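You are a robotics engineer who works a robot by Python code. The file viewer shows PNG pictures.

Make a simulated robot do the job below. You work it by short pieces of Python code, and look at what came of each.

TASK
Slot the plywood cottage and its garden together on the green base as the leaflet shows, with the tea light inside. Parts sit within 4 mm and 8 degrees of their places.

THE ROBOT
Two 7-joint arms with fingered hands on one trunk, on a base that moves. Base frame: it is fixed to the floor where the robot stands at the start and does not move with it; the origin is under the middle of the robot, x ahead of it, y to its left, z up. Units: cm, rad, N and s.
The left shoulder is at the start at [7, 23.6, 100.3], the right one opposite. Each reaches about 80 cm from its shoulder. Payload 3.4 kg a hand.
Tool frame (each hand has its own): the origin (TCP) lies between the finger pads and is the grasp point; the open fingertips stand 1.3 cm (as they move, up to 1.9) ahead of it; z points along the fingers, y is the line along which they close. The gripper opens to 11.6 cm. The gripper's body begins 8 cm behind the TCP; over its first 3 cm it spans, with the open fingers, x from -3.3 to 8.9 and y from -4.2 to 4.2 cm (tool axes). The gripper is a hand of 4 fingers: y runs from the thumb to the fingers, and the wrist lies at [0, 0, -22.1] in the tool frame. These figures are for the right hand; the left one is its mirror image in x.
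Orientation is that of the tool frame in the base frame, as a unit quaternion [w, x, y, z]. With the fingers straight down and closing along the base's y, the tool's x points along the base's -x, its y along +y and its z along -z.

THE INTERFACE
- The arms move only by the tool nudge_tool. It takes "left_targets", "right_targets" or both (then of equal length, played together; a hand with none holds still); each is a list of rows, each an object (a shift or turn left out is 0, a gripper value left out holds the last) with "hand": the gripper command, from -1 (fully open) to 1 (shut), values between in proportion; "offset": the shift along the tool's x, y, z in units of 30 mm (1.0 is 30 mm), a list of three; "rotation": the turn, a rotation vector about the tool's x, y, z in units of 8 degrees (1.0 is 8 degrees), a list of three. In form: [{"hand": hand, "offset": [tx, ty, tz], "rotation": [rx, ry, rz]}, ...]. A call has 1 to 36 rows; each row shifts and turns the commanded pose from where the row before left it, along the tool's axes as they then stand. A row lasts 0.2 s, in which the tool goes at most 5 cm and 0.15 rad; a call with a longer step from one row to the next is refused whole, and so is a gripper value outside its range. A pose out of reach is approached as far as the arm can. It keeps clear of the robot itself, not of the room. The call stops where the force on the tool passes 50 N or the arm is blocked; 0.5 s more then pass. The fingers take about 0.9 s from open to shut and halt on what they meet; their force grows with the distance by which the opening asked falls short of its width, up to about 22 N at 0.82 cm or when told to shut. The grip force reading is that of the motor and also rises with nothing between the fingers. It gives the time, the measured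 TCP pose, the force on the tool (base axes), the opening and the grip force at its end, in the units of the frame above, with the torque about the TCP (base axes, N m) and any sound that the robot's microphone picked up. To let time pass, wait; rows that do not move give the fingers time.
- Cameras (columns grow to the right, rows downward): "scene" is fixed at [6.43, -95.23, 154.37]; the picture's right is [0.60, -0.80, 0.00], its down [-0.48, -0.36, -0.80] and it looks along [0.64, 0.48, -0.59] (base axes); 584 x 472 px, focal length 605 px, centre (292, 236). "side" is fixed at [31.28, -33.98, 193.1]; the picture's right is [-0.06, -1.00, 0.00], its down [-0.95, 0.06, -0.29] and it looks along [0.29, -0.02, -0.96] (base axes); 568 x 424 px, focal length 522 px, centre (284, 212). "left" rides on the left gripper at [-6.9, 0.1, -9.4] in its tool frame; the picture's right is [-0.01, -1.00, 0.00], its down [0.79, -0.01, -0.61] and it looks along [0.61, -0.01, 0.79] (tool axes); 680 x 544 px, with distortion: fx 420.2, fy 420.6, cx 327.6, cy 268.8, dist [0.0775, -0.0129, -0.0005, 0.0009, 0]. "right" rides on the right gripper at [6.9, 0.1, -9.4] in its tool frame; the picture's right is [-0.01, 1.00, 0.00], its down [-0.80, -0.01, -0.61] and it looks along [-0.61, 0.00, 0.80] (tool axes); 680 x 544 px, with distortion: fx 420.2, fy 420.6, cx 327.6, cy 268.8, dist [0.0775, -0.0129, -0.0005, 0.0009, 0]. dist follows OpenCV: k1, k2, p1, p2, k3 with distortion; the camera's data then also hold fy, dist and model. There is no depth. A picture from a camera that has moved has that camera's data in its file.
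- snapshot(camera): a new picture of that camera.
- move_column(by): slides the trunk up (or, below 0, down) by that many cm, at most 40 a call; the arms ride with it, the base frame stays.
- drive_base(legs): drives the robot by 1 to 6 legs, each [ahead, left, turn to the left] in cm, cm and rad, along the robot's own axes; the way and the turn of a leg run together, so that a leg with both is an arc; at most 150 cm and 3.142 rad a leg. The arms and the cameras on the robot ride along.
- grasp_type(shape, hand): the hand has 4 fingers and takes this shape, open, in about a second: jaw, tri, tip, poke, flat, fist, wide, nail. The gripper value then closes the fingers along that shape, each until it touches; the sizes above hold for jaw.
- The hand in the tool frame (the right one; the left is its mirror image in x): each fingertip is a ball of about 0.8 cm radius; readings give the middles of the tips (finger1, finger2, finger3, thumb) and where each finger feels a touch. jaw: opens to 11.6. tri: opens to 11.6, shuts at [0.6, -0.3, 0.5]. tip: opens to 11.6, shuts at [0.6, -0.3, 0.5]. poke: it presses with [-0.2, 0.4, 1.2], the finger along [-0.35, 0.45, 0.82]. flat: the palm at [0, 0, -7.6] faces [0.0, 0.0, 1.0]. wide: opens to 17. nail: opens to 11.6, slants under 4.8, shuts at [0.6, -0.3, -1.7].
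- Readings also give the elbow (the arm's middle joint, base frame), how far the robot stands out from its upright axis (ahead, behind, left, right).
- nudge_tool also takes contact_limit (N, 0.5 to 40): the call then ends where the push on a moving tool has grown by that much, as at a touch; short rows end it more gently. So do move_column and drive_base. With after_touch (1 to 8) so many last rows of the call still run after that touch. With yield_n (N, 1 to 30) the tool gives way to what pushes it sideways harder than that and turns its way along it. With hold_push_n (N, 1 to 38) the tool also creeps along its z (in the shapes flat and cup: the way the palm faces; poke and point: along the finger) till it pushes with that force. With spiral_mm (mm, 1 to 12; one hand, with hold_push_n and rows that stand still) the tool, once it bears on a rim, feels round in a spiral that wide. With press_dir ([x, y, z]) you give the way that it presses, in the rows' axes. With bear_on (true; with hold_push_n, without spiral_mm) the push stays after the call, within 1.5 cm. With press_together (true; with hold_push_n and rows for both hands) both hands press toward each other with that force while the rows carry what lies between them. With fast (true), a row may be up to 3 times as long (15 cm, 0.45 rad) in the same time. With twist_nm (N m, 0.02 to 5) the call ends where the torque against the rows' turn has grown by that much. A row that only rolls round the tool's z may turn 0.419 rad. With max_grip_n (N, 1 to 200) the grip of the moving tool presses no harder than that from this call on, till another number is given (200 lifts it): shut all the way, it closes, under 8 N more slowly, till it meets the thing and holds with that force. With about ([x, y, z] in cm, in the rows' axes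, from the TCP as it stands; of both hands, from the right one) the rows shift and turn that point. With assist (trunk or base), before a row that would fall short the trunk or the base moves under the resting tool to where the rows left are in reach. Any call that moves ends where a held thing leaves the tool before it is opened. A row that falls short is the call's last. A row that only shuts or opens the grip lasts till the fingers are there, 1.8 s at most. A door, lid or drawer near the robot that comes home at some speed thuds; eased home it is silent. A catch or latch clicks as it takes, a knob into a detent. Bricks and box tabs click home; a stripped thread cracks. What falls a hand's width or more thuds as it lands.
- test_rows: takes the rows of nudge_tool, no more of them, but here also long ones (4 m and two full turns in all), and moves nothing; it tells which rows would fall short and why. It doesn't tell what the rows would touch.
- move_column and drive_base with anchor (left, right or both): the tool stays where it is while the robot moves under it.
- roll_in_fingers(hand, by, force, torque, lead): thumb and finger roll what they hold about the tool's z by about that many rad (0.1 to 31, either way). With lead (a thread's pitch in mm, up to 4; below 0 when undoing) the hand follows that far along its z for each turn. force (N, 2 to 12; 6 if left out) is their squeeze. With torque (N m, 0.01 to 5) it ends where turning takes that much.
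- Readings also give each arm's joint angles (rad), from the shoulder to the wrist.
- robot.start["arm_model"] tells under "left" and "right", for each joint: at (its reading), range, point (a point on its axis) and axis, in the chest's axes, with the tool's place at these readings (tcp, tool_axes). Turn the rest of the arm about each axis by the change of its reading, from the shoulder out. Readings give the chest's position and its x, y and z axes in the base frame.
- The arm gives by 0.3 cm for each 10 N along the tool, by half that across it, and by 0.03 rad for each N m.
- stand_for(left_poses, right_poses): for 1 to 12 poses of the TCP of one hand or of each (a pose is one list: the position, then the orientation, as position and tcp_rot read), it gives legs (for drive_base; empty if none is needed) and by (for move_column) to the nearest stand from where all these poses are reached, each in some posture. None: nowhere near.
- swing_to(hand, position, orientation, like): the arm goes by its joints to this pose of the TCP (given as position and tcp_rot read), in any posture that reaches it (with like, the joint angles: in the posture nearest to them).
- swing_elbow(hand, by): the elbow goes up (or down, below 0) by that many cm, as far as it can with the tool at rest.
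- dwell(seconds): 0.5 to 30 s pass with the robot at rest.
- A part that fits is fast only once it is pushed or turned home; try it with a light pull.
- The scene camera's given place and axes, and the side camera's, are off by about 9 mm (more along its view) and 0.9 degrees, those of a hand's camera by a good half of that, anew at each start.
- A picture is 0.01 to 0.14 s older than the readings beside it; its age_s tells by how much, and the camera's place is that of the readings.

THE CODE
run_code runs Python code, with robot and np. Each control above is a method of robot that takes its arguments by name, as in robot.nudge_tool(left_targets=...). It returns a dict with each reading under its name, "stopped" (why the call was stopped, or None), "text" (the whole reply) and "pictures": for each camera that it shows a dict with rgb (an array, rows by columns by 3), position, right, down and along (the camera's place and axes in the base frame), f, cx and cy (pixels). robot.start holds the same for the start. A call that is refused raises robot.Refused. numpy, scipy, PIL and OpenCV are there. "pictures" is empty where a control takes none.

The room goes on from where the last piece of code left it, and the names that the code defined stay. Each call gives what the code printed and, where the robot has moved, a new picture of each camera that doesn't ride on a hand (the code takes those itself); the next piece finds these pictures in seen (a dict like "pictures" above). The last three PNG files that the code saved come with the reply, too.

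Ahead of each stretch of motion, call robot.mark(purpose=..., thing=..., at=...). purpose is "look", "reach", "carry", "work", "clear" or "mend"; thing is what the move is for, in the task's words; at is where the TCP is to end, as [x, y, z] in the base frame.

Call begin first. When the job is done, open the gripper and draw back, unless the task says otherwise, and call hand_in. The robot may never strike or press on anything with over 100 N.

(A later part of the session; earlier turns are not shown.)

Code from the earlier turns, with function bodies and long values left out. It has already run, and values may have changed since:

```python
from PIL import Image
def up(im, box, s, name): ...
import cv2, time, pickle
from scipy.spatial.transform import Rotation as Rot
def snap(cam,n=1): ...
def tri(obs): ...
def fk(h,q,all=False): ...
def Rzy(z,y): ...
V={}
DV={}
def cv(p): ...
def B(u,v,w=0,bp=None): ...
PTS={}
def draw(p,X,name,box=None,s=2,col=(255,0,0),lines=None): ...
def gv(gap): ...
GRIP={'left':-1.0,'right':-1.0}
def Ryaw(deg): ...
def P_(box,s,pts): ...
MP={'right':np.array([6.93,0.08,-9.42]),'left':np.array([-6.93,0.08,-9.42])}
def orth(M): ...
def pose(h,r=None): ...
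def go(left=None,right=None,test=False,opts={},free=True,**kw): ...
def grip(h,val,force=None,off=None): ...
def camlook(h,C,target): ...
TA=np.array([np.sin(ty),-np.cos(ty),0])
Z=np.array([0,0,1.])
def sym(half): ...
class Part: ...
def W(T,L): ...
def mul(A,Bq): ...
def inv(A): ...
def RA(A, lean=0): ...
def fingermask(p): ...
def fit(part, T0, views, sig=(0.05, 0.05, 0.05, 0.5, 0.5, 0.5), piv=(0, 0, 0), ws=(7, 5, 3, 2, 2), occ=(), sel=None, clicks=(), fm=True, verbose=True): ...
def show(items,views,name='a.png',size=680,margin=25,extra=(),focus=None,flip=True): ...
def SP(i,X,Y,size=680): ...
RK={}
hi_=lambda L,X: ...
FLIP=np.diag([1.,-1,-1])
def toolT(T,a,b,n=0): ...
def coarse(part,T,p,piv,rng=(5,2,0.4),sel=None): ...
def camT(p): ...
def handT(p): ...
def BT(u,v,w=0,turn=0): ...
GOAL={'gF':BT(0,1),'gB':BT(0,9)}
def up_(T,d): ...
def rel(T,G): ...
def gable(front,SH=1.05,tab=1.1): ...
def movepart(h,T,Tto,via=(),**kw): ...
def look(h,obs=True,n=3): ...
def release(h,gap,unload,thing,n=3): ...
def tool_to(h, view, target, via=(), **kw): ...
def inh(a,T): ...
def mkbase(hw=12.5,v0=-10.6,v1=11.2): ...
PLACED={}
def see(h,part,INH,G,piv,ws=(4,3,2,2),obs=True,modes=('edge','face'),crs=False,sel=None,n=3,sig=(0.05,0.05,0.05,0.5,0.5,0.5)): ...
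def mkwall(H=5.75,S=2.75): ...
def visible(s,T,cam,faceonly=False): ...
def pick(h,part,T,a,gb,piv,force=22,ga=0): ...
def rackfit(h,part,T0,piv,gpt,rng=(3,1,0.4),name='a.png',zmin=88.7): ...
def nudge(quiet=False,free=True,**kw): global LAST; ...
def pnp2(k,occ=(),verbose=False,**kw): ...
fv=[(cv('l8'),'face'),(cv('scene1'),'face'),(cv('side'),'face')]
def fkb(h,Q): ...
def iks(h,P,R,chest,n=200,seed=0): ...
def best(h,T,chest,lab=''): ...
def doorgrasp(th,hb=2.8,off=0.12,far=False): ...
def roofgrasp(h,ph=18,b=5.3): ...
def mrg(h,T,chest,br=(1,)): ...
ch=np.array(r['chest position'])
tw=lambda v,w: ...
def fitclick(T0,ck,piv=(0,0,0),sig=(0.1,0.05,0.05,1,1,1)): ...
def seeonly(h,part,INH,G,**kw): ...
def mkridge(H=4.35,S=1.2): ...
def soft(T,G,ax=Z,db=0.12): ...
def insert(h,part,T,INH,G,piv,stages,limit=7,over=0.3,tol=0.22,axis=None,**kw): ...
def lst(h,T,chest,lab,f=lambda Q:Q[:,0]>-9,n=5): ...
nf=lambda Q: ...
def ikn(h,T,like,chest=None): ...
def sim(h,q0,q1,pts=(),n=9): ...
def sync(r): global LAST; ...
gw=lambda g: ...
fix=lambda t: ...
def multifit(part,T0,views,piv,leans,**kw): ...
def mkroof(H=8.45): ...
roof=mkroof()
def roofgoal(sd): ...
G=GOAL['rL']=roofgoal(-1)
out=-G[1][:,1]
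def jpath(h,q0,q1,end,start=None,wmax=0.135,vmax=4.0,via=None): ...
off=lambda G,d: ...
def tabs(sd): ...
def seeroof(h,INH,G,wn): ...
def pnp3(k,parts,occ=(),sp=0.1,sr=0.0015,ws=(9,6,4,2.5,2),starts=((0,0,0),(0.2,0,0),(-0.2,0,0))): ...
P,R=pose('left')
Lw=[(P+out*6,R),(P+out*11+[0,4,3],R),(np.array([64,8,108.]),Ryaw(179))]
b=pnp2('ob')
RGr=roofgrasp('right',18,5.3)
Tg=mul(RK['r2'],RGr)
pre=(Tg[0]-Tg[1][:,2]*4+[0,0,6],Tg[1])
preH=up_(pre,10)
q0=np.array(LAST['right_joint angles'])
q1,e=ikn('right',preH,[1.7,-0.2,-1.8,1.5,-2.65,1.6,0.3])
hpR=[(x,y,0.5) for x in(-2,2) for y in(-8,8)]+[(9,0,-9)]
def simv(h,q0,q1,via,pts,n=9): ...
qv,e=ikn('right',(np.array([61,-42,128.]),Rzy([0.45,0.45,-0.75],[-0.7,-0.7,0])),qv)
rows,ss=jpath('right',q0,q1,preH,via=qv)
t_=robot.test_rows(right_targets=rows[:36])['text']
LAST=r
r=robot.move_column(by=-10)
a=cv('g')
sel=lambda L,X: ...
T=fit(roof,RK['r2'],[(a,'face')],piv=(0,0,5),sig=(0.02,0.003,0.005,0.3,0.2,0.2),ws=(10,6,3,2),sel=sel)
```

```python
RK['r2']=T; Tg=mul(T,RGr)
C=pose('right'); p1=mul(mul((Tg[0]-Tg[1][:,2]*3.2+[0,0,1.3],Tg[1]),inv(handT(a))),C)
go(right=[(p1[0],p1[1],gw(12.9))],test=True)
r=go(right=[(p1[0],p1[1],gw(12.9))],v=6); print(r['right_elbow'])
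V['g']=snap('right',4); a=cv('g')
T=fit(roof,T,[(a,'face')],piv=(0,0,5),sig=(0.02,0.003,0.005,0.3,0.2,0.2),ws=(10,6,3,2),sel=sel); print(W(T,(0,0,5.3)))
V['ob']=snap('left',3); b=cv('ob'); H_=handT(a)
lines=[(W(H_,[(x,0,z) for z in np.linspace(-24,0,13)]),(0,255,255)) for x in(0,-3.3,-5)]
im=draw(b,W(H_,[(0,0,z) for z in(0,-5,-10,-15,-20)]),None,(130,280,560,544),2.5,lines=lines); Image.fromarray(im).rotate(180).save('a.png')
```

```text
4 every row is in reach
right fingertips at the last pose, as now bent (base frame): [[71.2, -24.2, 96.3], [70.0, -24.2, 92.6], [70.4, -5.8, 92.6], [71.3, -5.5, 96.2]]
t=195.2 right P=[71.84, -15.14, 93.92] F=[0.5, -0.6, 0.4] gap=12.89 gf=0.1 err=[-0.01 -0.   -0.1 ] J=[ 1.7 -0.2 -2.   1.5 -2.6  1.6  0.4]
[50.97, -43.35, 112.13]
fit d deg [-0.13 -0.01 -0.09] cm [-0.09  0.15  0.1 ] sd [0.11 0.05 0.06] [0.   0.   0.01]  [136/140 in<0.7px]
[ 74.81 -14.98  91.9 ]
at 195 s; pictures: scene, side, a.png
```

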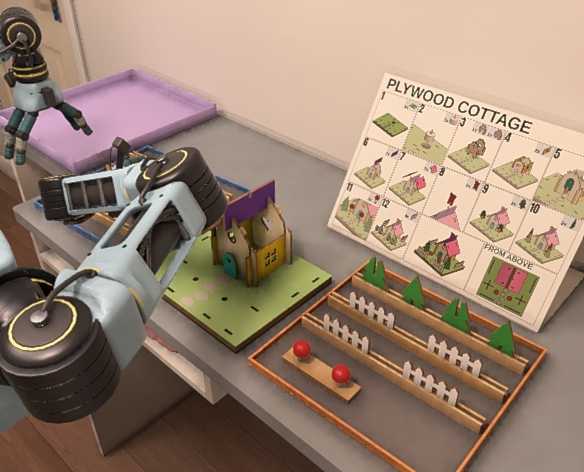

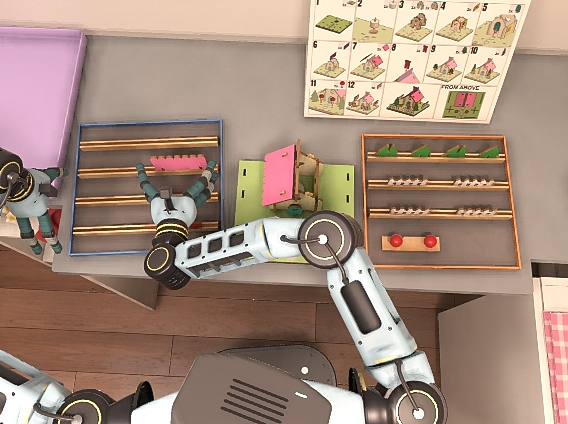

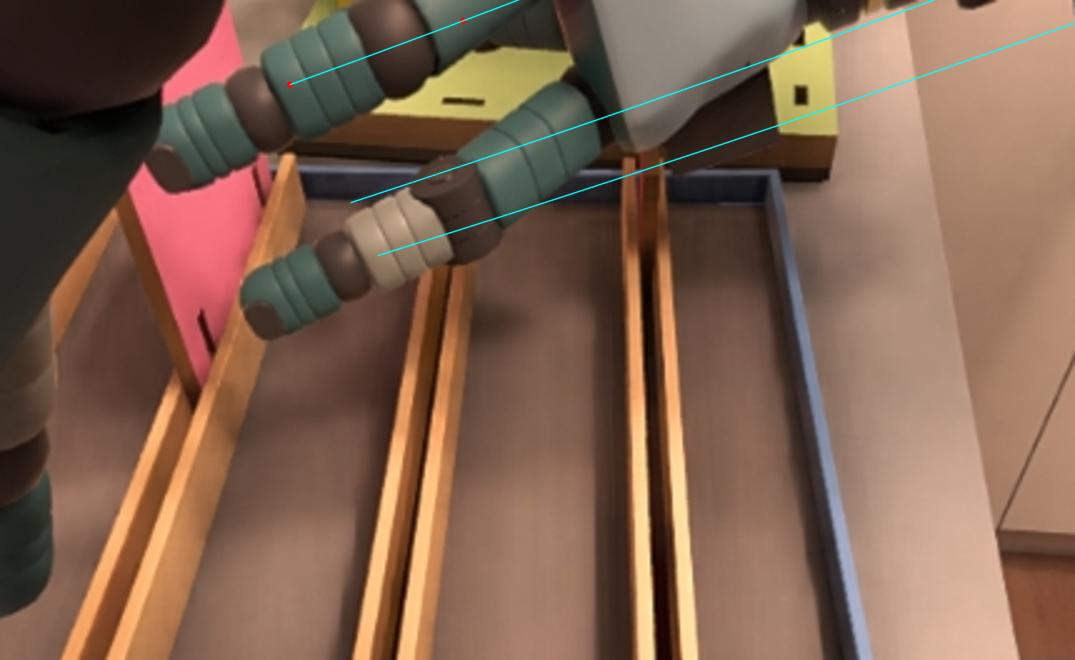

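```python
RK['r2']=T; RGr=roofgrasp('right',21,5.35); Tg=mul(T,(RGr[0]+[0,0.2,0],RGr[1]))
r=tool_to('right',a,Tg,via=[(Tg[0]+[-1.0,0,1.2],Tg[1])],v=2.5,acc=1,blend=0.4,opts=dict(contact_limit=4)); assert not r['stopped']
r=grip('right',gw(9.8),20); print(r['right_touch']); assert all(t is not None for t in r['right_touch'])
V['g']=snap('right',4); a=cv('g')
T=multifit(roof,RK['r2'],[(a,'face')],(0,0,1.5),[0,-2,-4,-6],sig=(0.05,0.005,0.01,0.3,0.3,0.3),ws=(8,5,3,2),sel=sel); rel(T,RK['r2'])
INH=mul(inv(handT(a)),T); print('tips',[mul(inv(INH),(np.array(t),np.eye(3)))[0] for t in LAST['right_fingertips']])
G=GOAL['rR']=roofgoal(1); out=-G[1][:,1]
P,R=pose('right'); robot.mark(purpose="carry",thing="right roof panel",at=list(mul(G,inv(INH))[0]))
r=go(right=[(P+T[1][:,2]*2.5,R),(P+[0,0,8],R)],v=8,blend=0.8); print(r['right_touch'])
V['g']=snap('right',4); a=cv('g')
T=multifit(roof,mul(handT(a),INH),[(a,'face')],(0,0,3.3),[2,0,-2,-4,-7],sig=(0.08,0.01,0.02,0.3,0.3,0.3),ws=(8,5,3,2)); INH=mul(inv(handT(a)),T)
print('tips',[mul(inv(INH),(np.array(t),np.eye(3)))[0] for t in LAST['right_fingertips']],'tilt',np.degrees(np.arccos(INH[1][2,1])))
show([(roof,T)],[a],size=560,margin=50)
```

```text
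t=197.4 right P=[75.29, -14.86, 91.9] F=[0.5, 0.0, 0.3] gap=12.9 gf=0.0 err=[0.02 0.21 0.03] J=[ 1.6 -0.3 -2.   1.3 -2.6  1.4  0.4]
t=198.5 right P=[75.24, -14.87, 91.73] F=[-2.4, 1.1, 0.1] gap=10.66 gf=20.0 err=[-0.09  0.08 -0.15] J=[ 1.6 -0.3 -2.   1.3 -2.6  1.4  0.4]
  tips [[1.87, 6.36, 0.45], [-1.9, 6.16, 0.48], [-1.91, -6.1, 0.49], [1.79, -6.21, 0.4]]
[[1.92, 5.72, -0.92], [-1.8, 5.6, 0.32], [-1.8, -5.57, 0.28], [1.88, -5.57, -0.89]]
multifit inliers 86 from lean 0
part vs goal: a,n,b [-0.02 -0.16 -0.11] deg (lean,roll,yaw) [-3.12 -0.1   0.03]
tips [array([6.34, 0.98, 6.92]), array([ 6.16, -0.15,  3.33]), array([-6.1 , -0.17,  3.25]), array([-6.23,  0.88,  6.8 ])]
t=200.4 right P=[75.33, -14.99, 99.83] F=[-0.6, -0.4, 0.0] gap=10.66 gf=20.2 err=[ 0.06 -0.06 -0.07] J=[ 1.8 -0.2 -1.8  1.4 -2.5  1.5  0.2]
[[1.85, 5.67, -0.96], [-1.76, 5.65, 0.34], [-1.81, -5.54, 0.32], [1.96, -5.51, -0.85]]
multifit inliers 183 from lean 0
tips [array([6.33, 0.93, 6.92]), array([ 6.15, -0.2 ,  3.33]), array([-6.11, -0.2 ,  3.25]), array([-6.24,  0.85,  6.79])] tilt 17.90355346839888
at 200 s; pictures: scene, side, a.png
```

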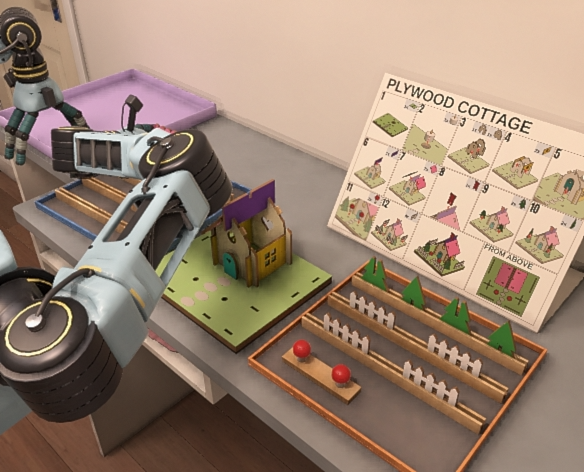

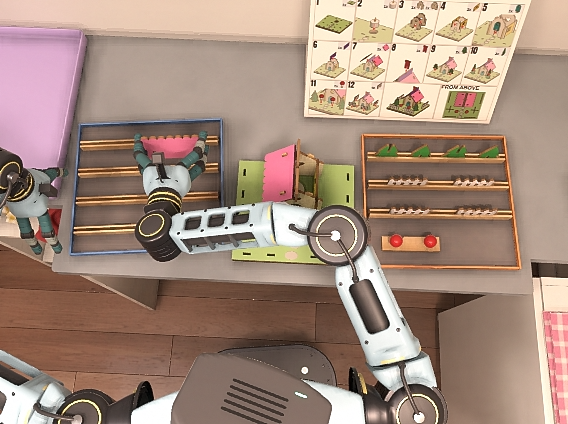

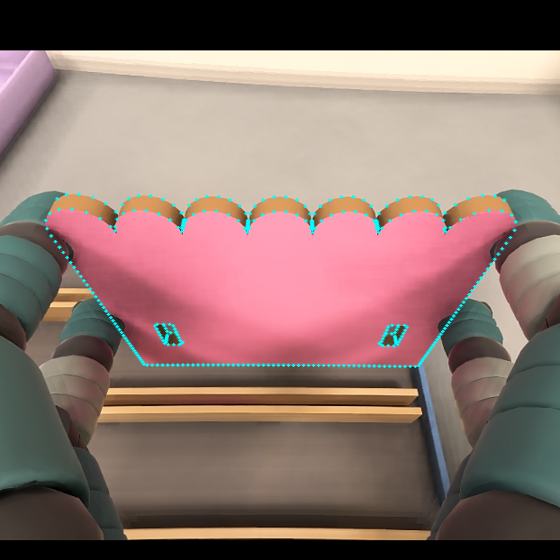

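```python
Ts=mul(G,inv(INH)); print('camera corners at seat',W(Ts,[(8.9,y,z) for y in(-1.5,1.5) for z in(-8,-11.5)]).tolist())
def R1(X,Y): return np.array([679-((X+.5)/3-.5),299-((Y+.5)/3-.5)])
def SC4(X,Y): return P_((240,240),4,(X,Y))
print('fence back-left post',tri([(cv('scene'),SC4(451,203)),(cv('side'),P_((60,100),3,(994,234)))]),'second post',tri([(cv('scene'),SC4(487,226)),(cv('r1'),R1(415,266))]))
q0=np.array(LAST['right_joint angles']); hov=mul((G[0]+out*9+[0,0,2],G[1]),inv(INH)); q1,e=ikn('right',hov,[1.5,1.1,-1.5,1.7,-0.6,1.0,0.3]); print(q1,e,hov[0])
qv,e=ikn('right',(np.array([66,-33,126.]),Rzy([0.55,0.5,-0.65],[0.7,-0.7,0])),(q0+q1)/2); print(qv,e)
rp=[W(INH,(a_,0,b_)) for a_ in(-7.5,7.5) for b_ in(0,8.5)]+[(9,0,-9)]
simv('right',q0,q1,qv,rp,11)
rows,ss=jpath('right',q0,q1,hov,via=qv); print(len(rows),robot.test_rows(right_targets=rows[:36])['text'][:200])
```

```text
camera corners at seat [[68.26723482576335, -54.78631570039863, 91.51177943412624], [67.93354871212715, -57.88423807992402, 93.10599726993227], [65.28380609863297, -54.47170249977533, 91.49868118513369], [64.95011998499675, -57.56962487930072, 93.09289902093973]]
fence back-left post (array([ 68.75, -59.17,  91.51]), [array([ 0.1, -0.1]), array([-0.1,  0.1])]) second post (array([ 68.53, -61.04,  91.33]), [array([0.7, 0.8]), array([2. , 0.5])])
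[ 1.57  1.27 -1.45  1.64 -0.55  1.21  0.33] 7.812717256119512e-05 [ 67.24 -49.84 104.15]
[ 2.06  0.66 -1.16  1.7  -1.42  1.42 -1.13] 0.0005893272179774516
  0.00 TCP [ 75. -15. 100.] z [ 0.9 -0.  -0.4] wrist [ 55. -15. 108.] lowest [75. -8. 95.]
  0.10 TCP [ 76. -20. 102.] z [ 0.8 -0.  -0.5] wrist [ 58. -19. 114.] lowest [ 75. -13.  97.]
  0.20 TCP [ 76. -24. 105.] z [ 0.7  0.  -0.7] wrist [ 60. -24. 120.] lowest [ 74. -16. 100.]
  0.30 TCP [ 75. -27. 107.] z [ 0.6  0.1 -0.8] wrist [ 62. -29. 124.] lowest [ 73. -35. 102.]
  0.40 TCP [ 74. -31. 108.] z [ 0.5  0.2 -0.8] wrist [ 63. -35. 127.] lowest [ 71. -37. 103.]
  0.50 TCP [ 73. -34. 109.] z [ 0.4  0.3 -0.9] wrist [ 64. -41. 128.] lowest [ 69. -39. 103.]
  0.60 TCP [ 71. -37. 110.] z [ 0.3  0.5 -0.8] wrist [ 65. -47. 128.] lowest [ 66. -41. 103.]
  0.70 TCP [ 70. -40. 109.] z [ 0.2  0.6 -0.8] wrist [ 66. -53. 127.] lowest [ 63. -42. 104.]
  0.80 TCP [ 69. -43. 108.] z [ 0.1  0.7 -0.7] wrist [ 66. -59. 124.] lowest [ 66. -49. 103.]
  0.90 TCP [ 68. -46. 107.] z [ 0.1  0.8 -0.6] wrist [ 66. -64. 120.] lowest [ 62. -50. 102.]
  1.00 TCP [ 67. -50. 104.] z [ 0.1  0.9 -0.5] wrist [ 65. -69. 114.] lowest [ 66. -62. 100.]
24 every row is in reach
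right fingertips at the last pose, as now bent (base frame): [[61.0, -49.7, 102.2], [61.3, -47.9, 105.5], [73.5, -49.2, 105.6], [73.4, -50.9, 102.3]]
at 200 s; pictures: scene, side
```

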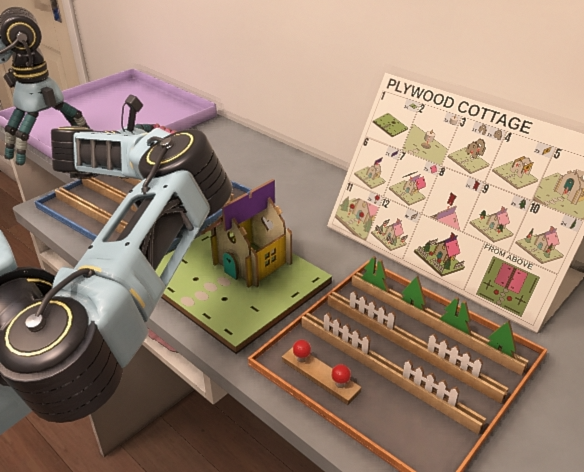

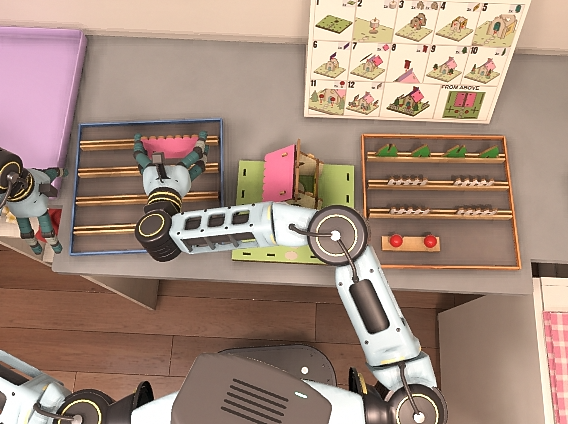

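```python
qm=(q0+q1)/2; Tm,Rm=fk('right',qm); chn=np.array(LAST['chest position']); print(Tm+chn,Rm[:,2])
qv,e=ikn('right',(np.array([67,-33,132.]),Rot.from_rotvec(np.cross(Rm[:,2],Z)*0.55).as_matrix()@orth(Rm)),qm); print(qv,e)
simv('right',q0,q1,qv,rp,11)
rows,ss=jpath('right',q0,q1,hov,via=qv); t_=robot.test_rows(right_targets=rows[:36])['text']; print(len(rows),t_[:200])
```

```text
[ 72.98 -36.82  90.98] [ 0.17  0.14 -0.98]
[ 2.43 -0.04 -1.56  0.4  -1.08  1.99 -0.06] 0.006153578603235159
  0.00 TCP [ 75. -15. 100.] z [ 0.9 -0.  -0.4] wrist [ 55. -15. 108.] lowest [75. -8. 95.]
  0.10 TCP [ 79. -22. 105.] z [ 0.8 -0.3 -0.5] wrist [ 60. -16. 116.] lowest [ 76. -29.  99.]
  0.20 TCP [ 80. -28. 108.] z [ 0.7 -0.3 -0.6] wrist [ 65. -20. 123.] lowest [ 74. -33. 103.]
  0.30 TCP [ 79. -32. 110.] z [ 0.5 -0.3 -0.8] wrist [ 68. -25. 128.] lowest [ 72. -35. 105.]
  0.40 TCP [ 78. -34. 112.] z [ 0.4 -0.1 -0.9] wrist [ 70. -32. 132.] lowest [ 70. -36. 107.]
  0.50 TCP [ 77. -36. 112.] z [ 0.2  0.1 -1. ] wrist [ 72. -38. 134.] lowest [ 68. -36. 109.]
  0.60 TCP [ 76. -38. 113.] z [ 0.1  0.3 -0.9] wrist [ 73. -45. 133.] lowest [ 67. -37. 110.]
  0.70 TCP [ 75. -41. 112.] z [ 0.1  0.5 -0.8] wrist [ 73. -53. 131.] lowest [ 69. -46. 109.]
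  0.80 TCP [ 73. -44. 111.] z [ 0.   0.7 -0.7] wrist [ 73. -59. 126.] lowest [ 67. -48. 107.]
  0.90 TCP [ 71. -47. 108.] z [ 0.   0.8 -0.6] wrist [ 70. -65. 121.] lowest [ 64. -50. 105.]
  1.00 TCP [ 67. -50. 104.] z [ 0.1  0.9 -0.5] wrist [ 65. -69. 114.] lowest [ 66. -62. 100.]
23 every row is in reach
right fingertips at the last pose, as now bent (base frame): [[61.0, -49.7, 102.2], [61.3, -47.9, 105.5], [73.5, -49.2, 105.6], [73.4, -51.0, 102.3]]
at 200 s; pictures: scene, side
```

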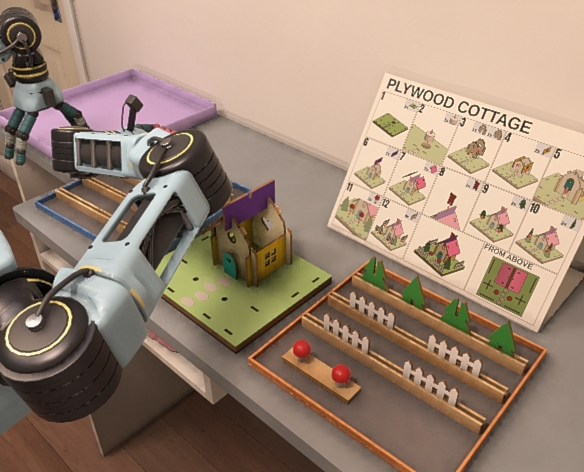

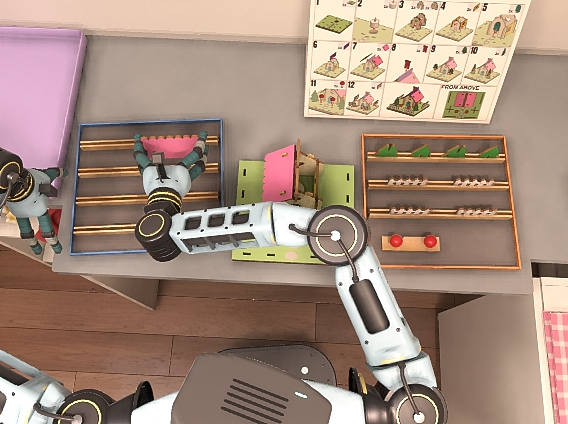

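```python
r=nudge(right_targets=rows); print(r['stopped'],r['right_touch']); assert not r['stopped']
V['g']=snap('right',4); DV.pop('g',None); a=cv('g')
T=multifit(roof,mul(handT(a),INH),[(a,'face')],(0,0,3.3),[0,-3],sig=(0.08,0.01,0.02,0.3,0.3,0.3),ws=(6,4,3,2)); INH=mul(inv(handT(a)),T); print('tilt',np.degrees(np.arccos(INH[1][2,1]))); rel(T,G)
r=movepart('right',T,off(G,2.0),v=7)
T,INH,a=seeroof('right',INH,G,'wR')
show([(roof,T),PLACED['wR'],PLACED['rg']],[a],size=700,margin=90,extra=tabs(1))
```

```text
t=205.9 right P=[67.35, -50.02, 104.1] F=[-1.1, 0.5, -0.1] gap=10.65 gf=20.0 err=[ 0.07 -0.19 -0.05] J=[ 0.9  1.1 -0.6  1.7 -0.9  1.4  0.5]
None [[1.84, 5.64, -0.66], [-1.76, 5.61, 0.49], [-1.83, -5.64, 0.53], [1.88, -5.46, -0.75]]
multifit inliers 179 from lean 0
tilt 18.02540091443837
part vs goal: a,n,b [ -0.05 -10.38  -1.25] deg (lean,roll,yaw) [0.34 0.1  0.06]
t=208.4 right P=[67.79, -44.86, 97.39] F=[-0.1, 0.2, -1.0] gap=10.65 gf=19.7 err=[-0.02  0.03  0.05] J=[ 0.8  1.  -0.7  1.7 -1.   1.2  0.5]
fit d deg [-0.11  0.    0.04] cm [0.   0.02 0.  ] sd [0.04 0.04 0.04] [0.   0.   0.01]  [178/215 in<0.7px]
g house edges 226/294 d(mrad,mm) [ 5.43  0.49 -0.2   0.99 -1.18  1.2 ]
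part vs goal: a,n,b [-0.03 -2.15 -0.22] deg (lean,roll,yaw) [-0.83 -0.01 -0.05]
  hole centre offset [-0.03 -2.11 -0.22]
at 208 s; pictures: scene, side, a.png
```

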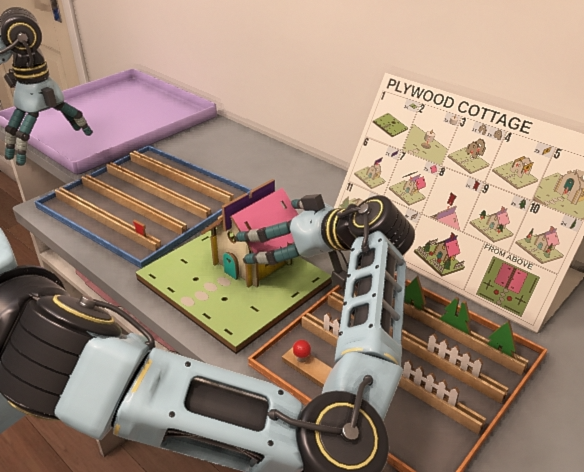

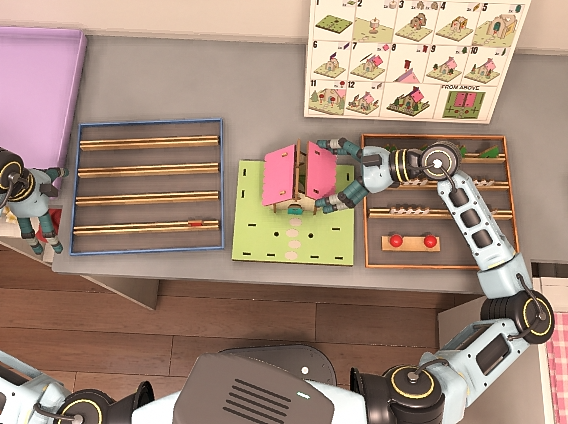

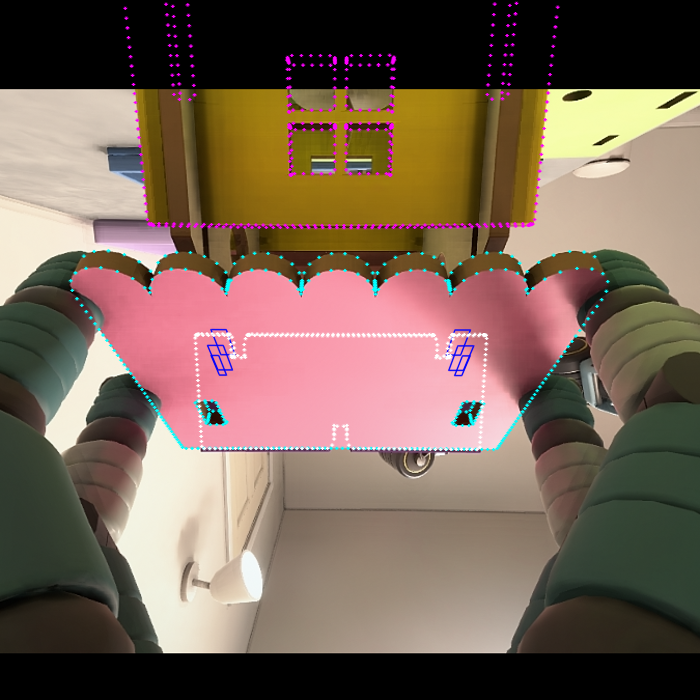

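```python
G2=soft(T,G,-G[1][:,1],db=0.08)
r=movepart('right',T,off(G2,1.2),v=1.5,acc=1,opts=dict(contact_limit=3))
T,INH,a=seeroof('right',INH,G,'wR'); D=mul(inv(G),T)
if not r['stopped'] and max(abs(D[0][0]),abs(D[0][2]))<0.2:
    G2=soft(T,G,-G[1][:,1],db=0.06)
    r=movepart('right',T,off(G2,-0.25),via=[off(G2,1.1)],v=1.2,acc=1,blend=0.05,opts=dict(contact_limit=3.5))
    T,INH,a=seeroof('right',INH,G,'wR')
show([(roof,T),PLACED['wR'],PLACED['rg']],[a],size=700,margin=70)
```

```text
t=209.5 right P=[67.82, -44.25, 96.45] F=[-0.3, -0.9, -0.6] gap=10.68 gf=20.5 err=[-0.    0.1  -0.09] J=[ 0.8  1.  -0.7  1.7 -1.   1.2  0.5]
fit d deg [0.29 0.01 0.09] cm [-0.    0.03 -0.01] sd [0.03 0.04 0.04] [0.   0.   0.01]  [183/213 in<0.7px]
g house edges 224/275 d(mrad,mm) [-0.87  1.53  0.05  0.13 -1.03  0.86]
part vs goal: a,n,b [ 0.04 -0.99 -0.06] deg (lean,roll,yaw) [ 0.4   0.11 -0.03]
  hole centre offset [ 0.04 -1.01 -0.06]
t=211.6 right P=[67.81, -43.53, 95.98] F=[0.4, -1.2, -0.4] gap=10.68 gf=19.8 err=[-0.15 -0.1   0.26] J=[ 0.8  1.  -0.7  1.7 -1.   1.2  0.5]
STOPPED stopped in row 6 (right hand): the force on the tool changed by as much as was asked; the commanded pose now lies on the row's line, as far along as the tool got
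fit d deg [-0.22 -0.02 -0.01] cm [ 0.   -0.01 -0.  ] sd [0.03 0.04 0.04] [0. 0. 0.]  [161/212 in<0.7px]
g house edges 229/282 d(mrad,mm) [ 0.85  0.92 -0.8   1.02 -0.7   0.79]
part vs goal: a,n,b [ 0.08 -0.03 -0.06] deg (lean,roll,yaw) [-0.14 -0.02  0.08]
  hole centre offset [ 0.07 -0.03 -0.06]
at 212 s; pictures: scene, side, a.png
```

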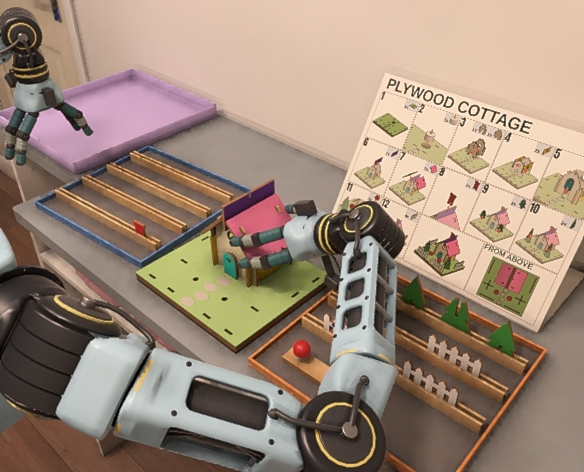

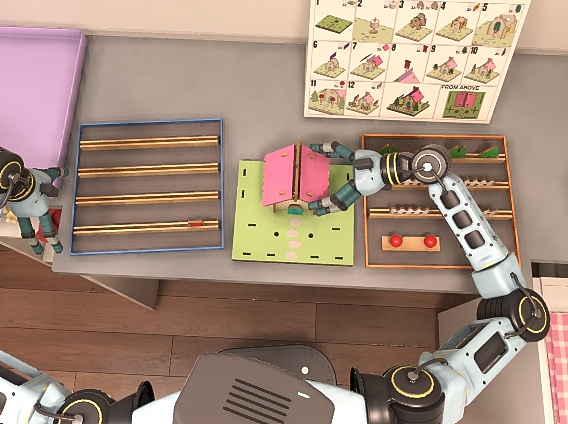

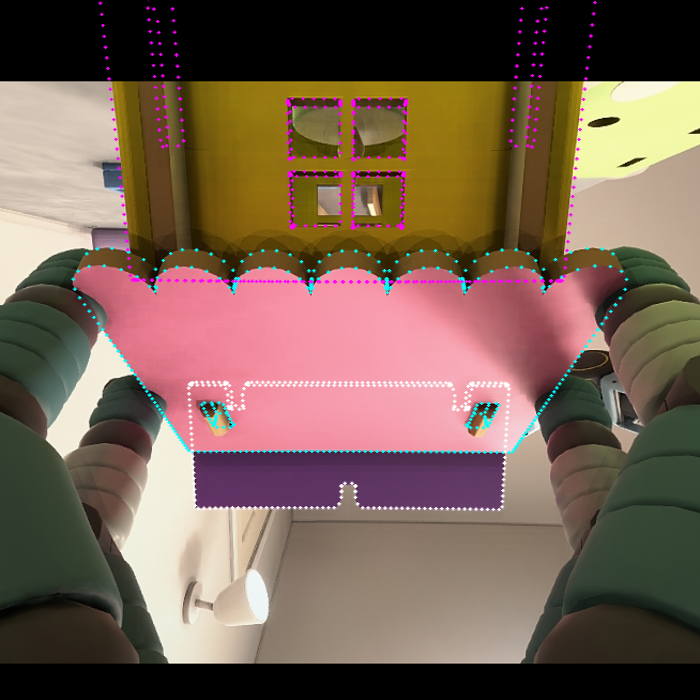

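```python
PLACED['rR']=(roof,G)
P,R=pose('right'); robot.mark(purpose="clear",thing="right roof panel",at=list(P+out*7+[1.5,-4.5,10]))
r=nudge(quiet=True,right_targets=[{'hand':gw(13.6)},{'offset':[0,0,0]}])
r=go(right=[(P+out*7,R)],v=12)
r=robot.move_column(by=10); LAST=r
r=robot.drive_base(legs=[[1.5,-4.5,0]]); sync(r); ch=np.array(r['chest position']); print(ch,r['chest axes'][0],r['left_position'],r['right_position'])
for h in('left','right'): r=robot.grasp_type(shape='jaw',hand=h); GRIP[h]=-1.0
LAST=r
def mkchim(H=4.25,S=0.9):
    return Part([sym([(0,S),(0.26,S),(0.26,0.25),(0.38,0),(1.1,0),(1.1,H-0.8),(1.4,H-0.8),(1.4,H),(0,H)])],t=0.5)
chim=mkchim()
T0=((PTS['ch_TL']+PTS['ch_TR'])/2*[1,1,0]+[0.24,0,86.5],RA(TA)); RK['ch']=fit(chim,T0,fv,piv=(0,0,3.5),ws=(3,2,1.5,1.5),sel=lambda L,X:X[:,2]>88.9,fm=False,sig=(0.02,0.005,0.01,0.3,0.3,0.3)); print(W(RK['ch'],(0,0,0)))
Po,Ro=camlook('right',B(18,21,26),B(0,5,13)); print(Po); best('right',(Po,Ro),ch,'obs')
```

```text
t=214.4 right P=[67.4, -48.4, 100.79] F=[0.3, -0.8, 0.2] gap=13.52 gf=0.0 err=[ 0.12  0.06 -0.03] J=[ 0.8  1.1 -0.6  1.7 -0.9  1.3  0.5]
t=217.8 None
[ 19.82 -33.43 120.52] [1.0, 0.0034, -0.0021] [65.13, 3.89, 107.83] [68.81, -52.6, 110.73]
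fit d deg [ 0.09 -0.01  0.18] cm [ 0.   -0.02 -0.01] sd [0.92 0.28 0.4 ] [0.05 0.04 0.1 ]  [28/30 in<0.7px] [23/30 in<0.7px] [11/14 in<0.7px]
[ 61.84 -17.93  86.49]
[ 76.49 -50.44 108.18]
obs | 0.32 [1.9, 0.4, -2.0, 0.8, -0.7, 1.7, -0.3] | 0.19 [1.9, 0.4, -2.2, 0.8, 2.6, -1.7, 2.8]
at 220 s; pictures: scene, side
```

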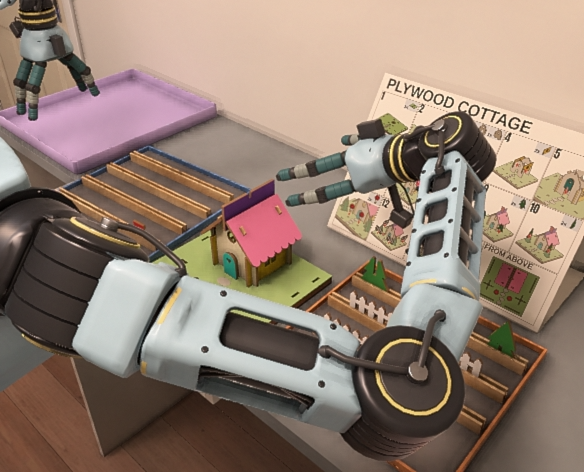

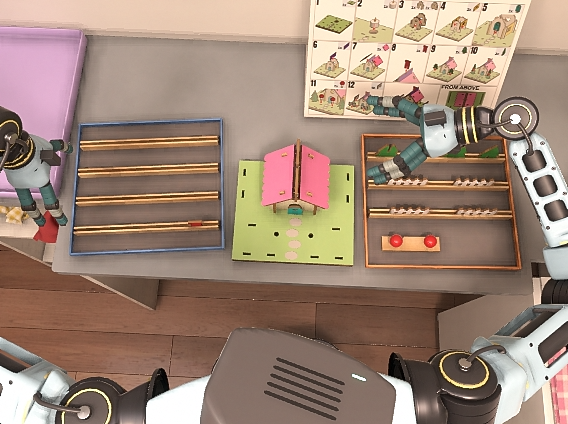

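```python
print(FLIP, MP)
Image.fromarray(np.hstack([cv2.resize(seen['scene']['rgb'],None,fx=1.5,fy=1.5)[:636],cv2.resize(seen['side']['rgb'],None,fx=1.5,fy=1.5)])).save('a.png')
```

```text
[[ 1.  0.  0.]
 [ 0. -1.  0.]
 [ 0.  0. -1.]] {'right': array([ 6.93,  0.08, -9.42]), 'left': array([-6.93,  0.08, -9.42])}
at 220 s; pictures: a.png
```

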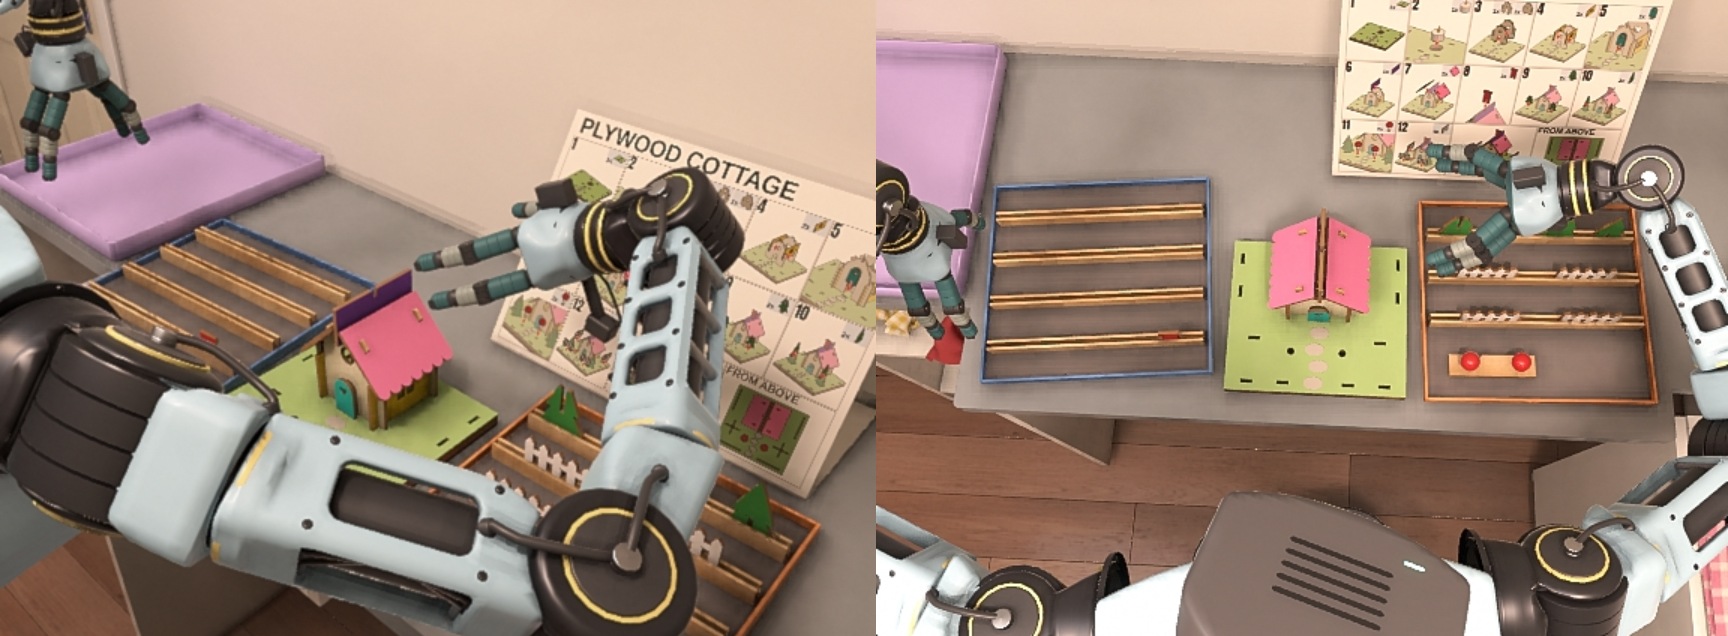

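```python
print(Po,Ro, pose('right'), pose('left'))
print(RK['ch'])
Tc=RK['ch']; Tg=toolT(Tc,1.9,3.9); print(Tg)
print(np.degrees(Rot.from_matrix(Ro@pose('right')[1].T).as_rotvec()))
go(left=[(Tg[0]+[0,1.5,9],Tg[1],gv(4)),(Tg[0]+[0,0,3.5],Tg[1],gv(3))],right=[(Po,Ro)],test=True)
print(LAST['right_joint angles'],LAST['left_joint angles'])
print(ikn('right',(Po,Ro),LAST['right_joint angles']))
best('right',(Po,Ro),ch)
print(list(fv.keys()) if isinstance(fv,dict) else len(fv))
```

```text
[ 76.49 -50.44 108.18] [[ 0.53 -0.81 -0.24]
 [-0.74 -0.58  0.34]
 [-0.41  0.   -0.91]] (array([ 68.8 , -52.62, 110.78]), array([[-0.04, -0.99,  0.1 ],
       [-0.45,  0.11,  0.89],
       [-0.89, -0.01, -0.45]])) (array([ 65.1 ,   3.83, 107.92]), array([[-0.01, -1.  ,  0.  ],
       [-1.  ,  0.01,  0.  ],
       [-0.  , -0.  , -1.  ]]))
(array([ 61.84, -17.93,  86.49]), array([[-0.01,  1.  , -0.  ],
       [-1.  , -0.01,  0.  ],
       [ 0.  ,  0.  ,  1.  ]]))
(array([ 61.81, -19.83,  90.39]), array([[-0.01, -1.  ,  0.  ],
       [-1.  ,  0.01, -0.  ],
       [ 0.  , -0.  , -1.  ]]))
[-38.29  -9.64  39.7 ]
10 every row is in reach
left fingertips at the last pose, as now bent (base frame): [[55.3, -17.9, 93.3], [55.2, -21.7, 93.3], [68.5, -21.9, 93.3], [68.5, -18.1, 93.3]]
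right fingertips at the last pose, as now bent (base frame): [[72.1, -55.6, 107.0], [70.1, -52.8, 108.6], [81.0, -45.1, 108.6], [82.8, -47.8, 107.0]]
[0.82, 1.11, -0.606, 1.691, -0.904, 1.29, 0.494] [1.339, 1.201, -0.993, 1.731, -1.602, 1.937, 0.483]
(array([ 1.54,  0.38, -1.14,  0.76, -1.47,  1.94, -0.15]), np.float64(0.0019435510292172317))
 | 0.32 [1.9, 0.4, -2.0, 0.8, -0.7, 1.7, -0.3] | 0.19 [1.9, 0.4, -2.2, 0.8, 2.6, -1.7, 2.8]
3
at 220 s; pictures: scene, side
```

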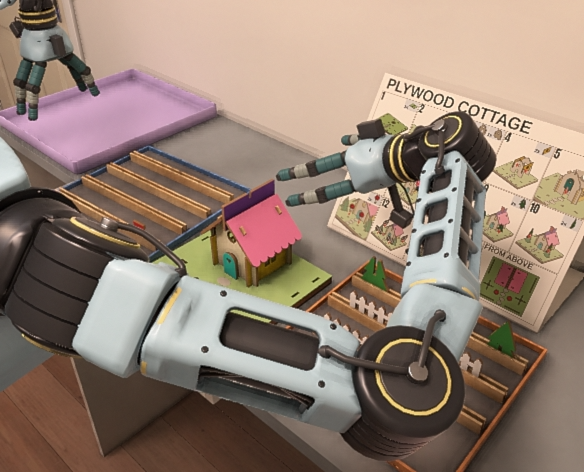

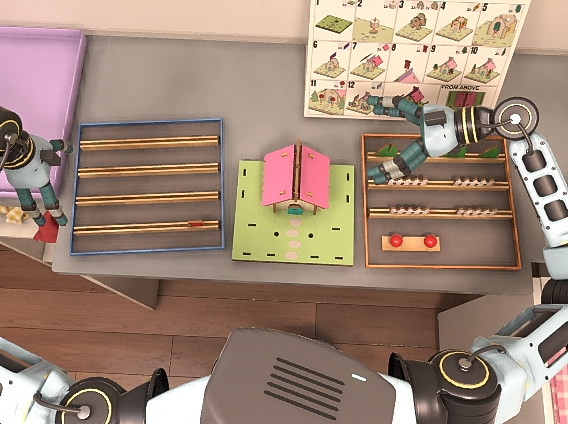

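```python
robot.mark(purpose="reach",thing="chimney",at=list(Tg[0]))
r=go(left=[(Tg[0]+[0,1.5,9],Tg[1],gv(4)),(Tg[0]+[0,0,3.5],Tg[1],gv(3.2))],right=[(Po,Ro)])
V['g']=snap('left',3); V['ob']=snap('right',3)
a=cv('g'); b=cv('ob')
Image.fromarray(np.hstack([a['rgb'],b['rgb']])).save('a.png')
show([(chim,Tc)],[a]+list(fv)[:1],size=560,margin=30,name='b.png')
```

```text
t=222.4 left P=[61.79, -19.85, 93.72] F=[-1.4, 0.1, 0.4] gap=3.08 gf=0.1 err=[-0.05 -0.06 -0.11] J=[ 1.2  0.8 -1.3  2.  -1.8  1.7  1.2]
t=222.4 right P=[76.67, -50.47, 108.21] F=[0.4, 0.5, -0.5] gap=11.57 gf=0.0 err=[ 0.09 -0.05 -0.01] J=[ 1.5  0.4 -1.1  0.8 -1.5  1.9 -0.1]
Traceback (most recent call last):
  File "code106", line 6, in <module>
    show([(chim,Tc)],[a]+list(fv)[:1],size=560,margin=30,name='b.png')
    ~~~~^^^^^^^^^^^^^^^^^^^^^^^^^^^^^^^^^^^^^^^^^^^^^^^^^^^^^^^^^^^^^^
  File "code36", line 89, in show
    X=np.vstack([W(T,pt.visible(T,p['position'])[0]) for pt,T in items[:1]]) if focus is None else np.array(focus)
                                  ~^^^^^^^^^^^^
TypeError: tuple indices must be integers or slices, not str
at 222 s; pictures: scene, side, a.png
```

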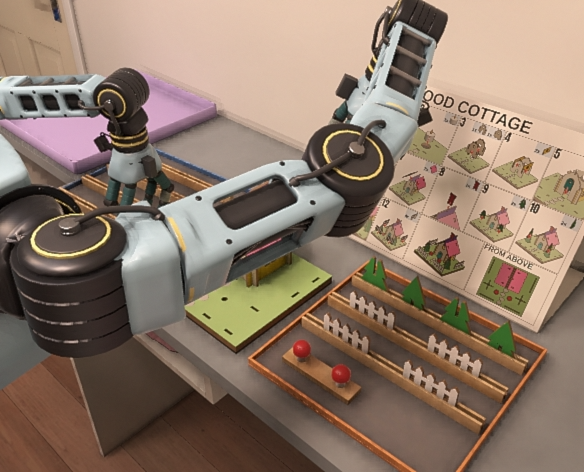

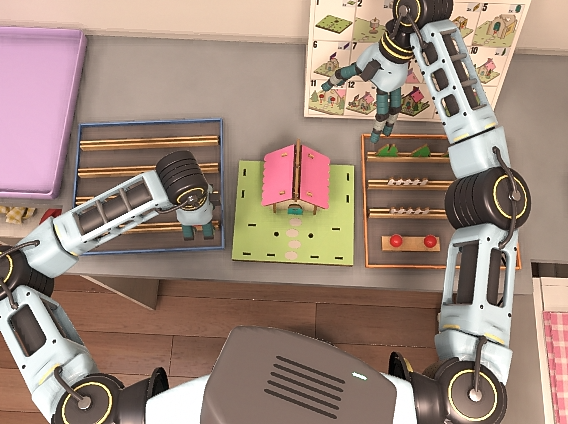

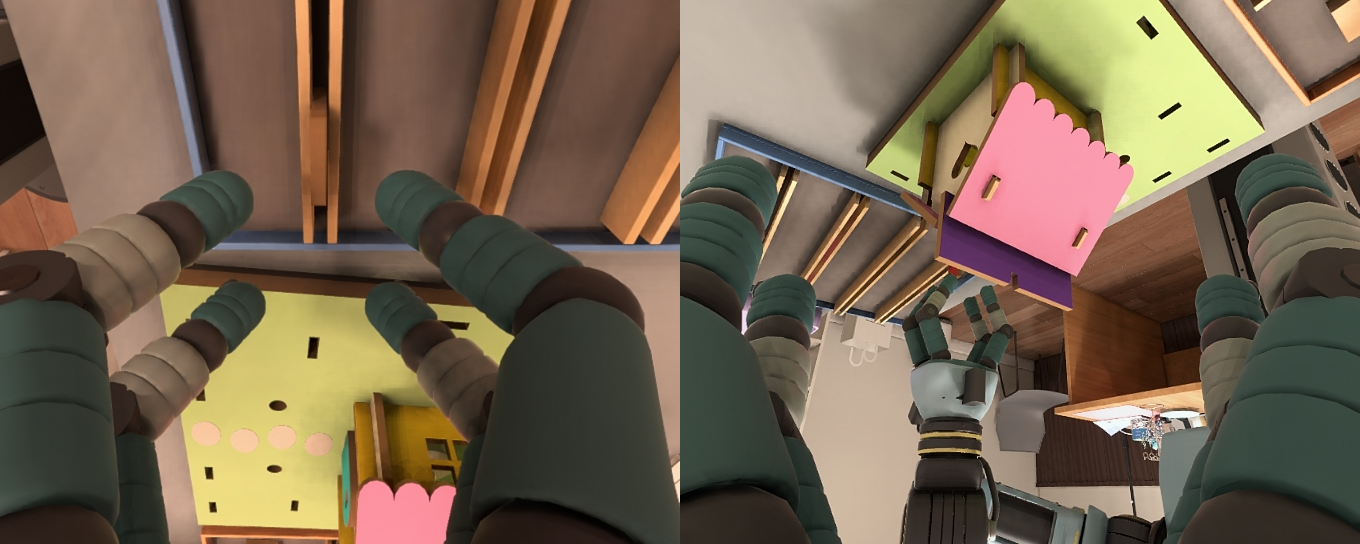

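```python
V['r_ob1']=V['ob']; V['scene2']=snap('scene',3); V['side2']=snap('side',3)
print([ (type(x),len(x)) for x in fv])
fvv=[x[0] for x in fv]
show([(chim,Tc)],[a]+fvv[:2],size=520,margin=30,name='b.png')
up(b['rgb'],(60,160,360,400),4,'c.png')
```

```text
[(<class 'tuple'>, 2), (<class 'tuple'>, 2), (<class 'tuple'>, 2)]
at 222 s; pictures: b.png, c.png
```

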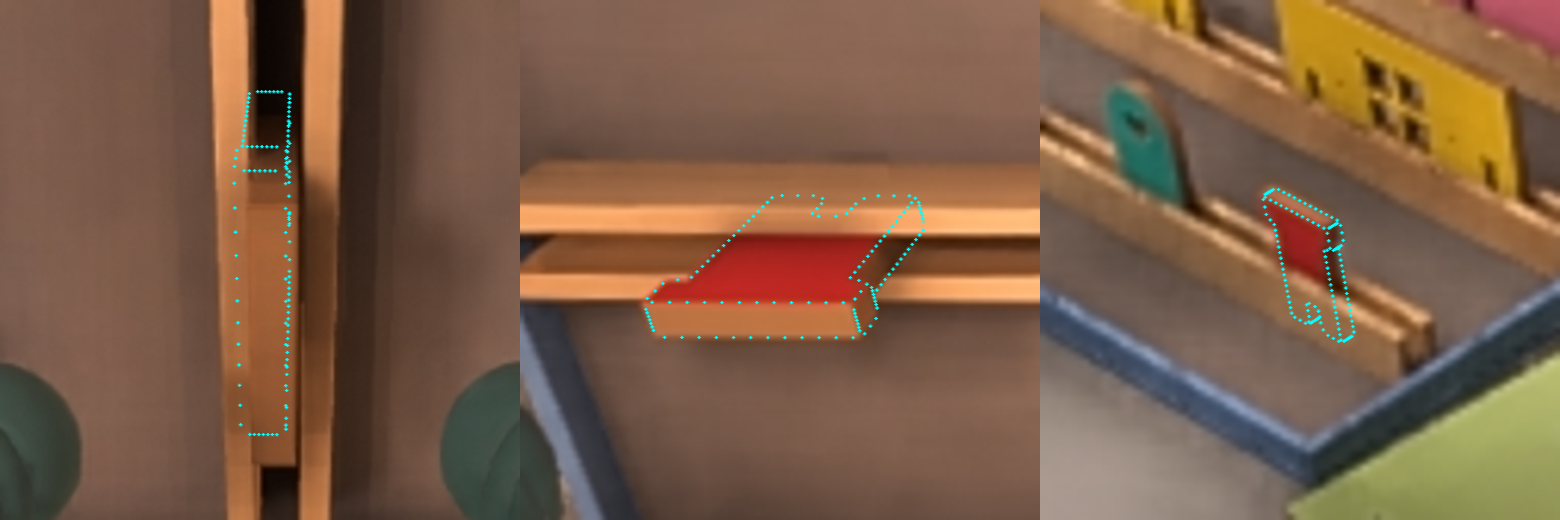

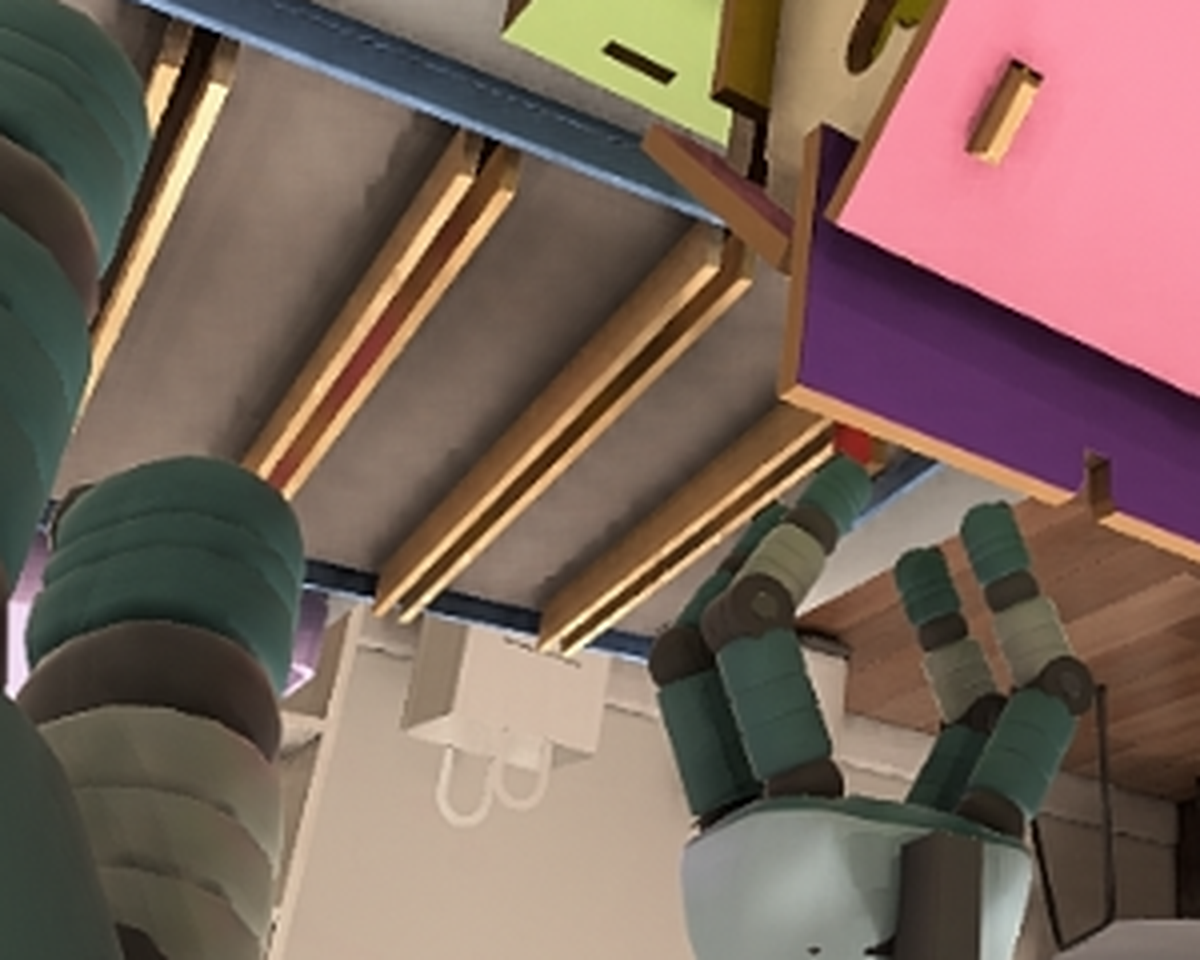

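```python
a2=pnp2('g',[])
chim=mkchim(4.4,0.9)
show([(chim,Tc)],[a2],size=560,margin=30,name='b.png')
T1=(Tc[0]+[0.1,-0.3,0],Tc[1])
sel=lambda L,X:X[:,2]>88.7
T1=fit(chim,T1,[(a,'edge')],piv=(0,0,3),sig=(0.01,0.002,0.02,0.3,0.1,0.03),ws=(5,3,2),sel=sel)
print(T1[0])
show([(chim,T1)],[a,a2]+fvv[:1],size=520,margin=30,name='b.png')
print('grasp in tool',mul(inv(handT(a)),(W(T1,(0,0,3.6)),T1[1]))[0])
```

```text
fit d deg [-0.27 -0.03 -0.23] cm [0.   0.   0.02] sd [0.39 0.11 0.24] [0.01 0.01 0.02]  [44/57 in<0.7px]
[ 61.93 -18.23  86.51]
grasp in tool [-1.75 -0.11  3.81]
at 222 s; pictures: b.png
```

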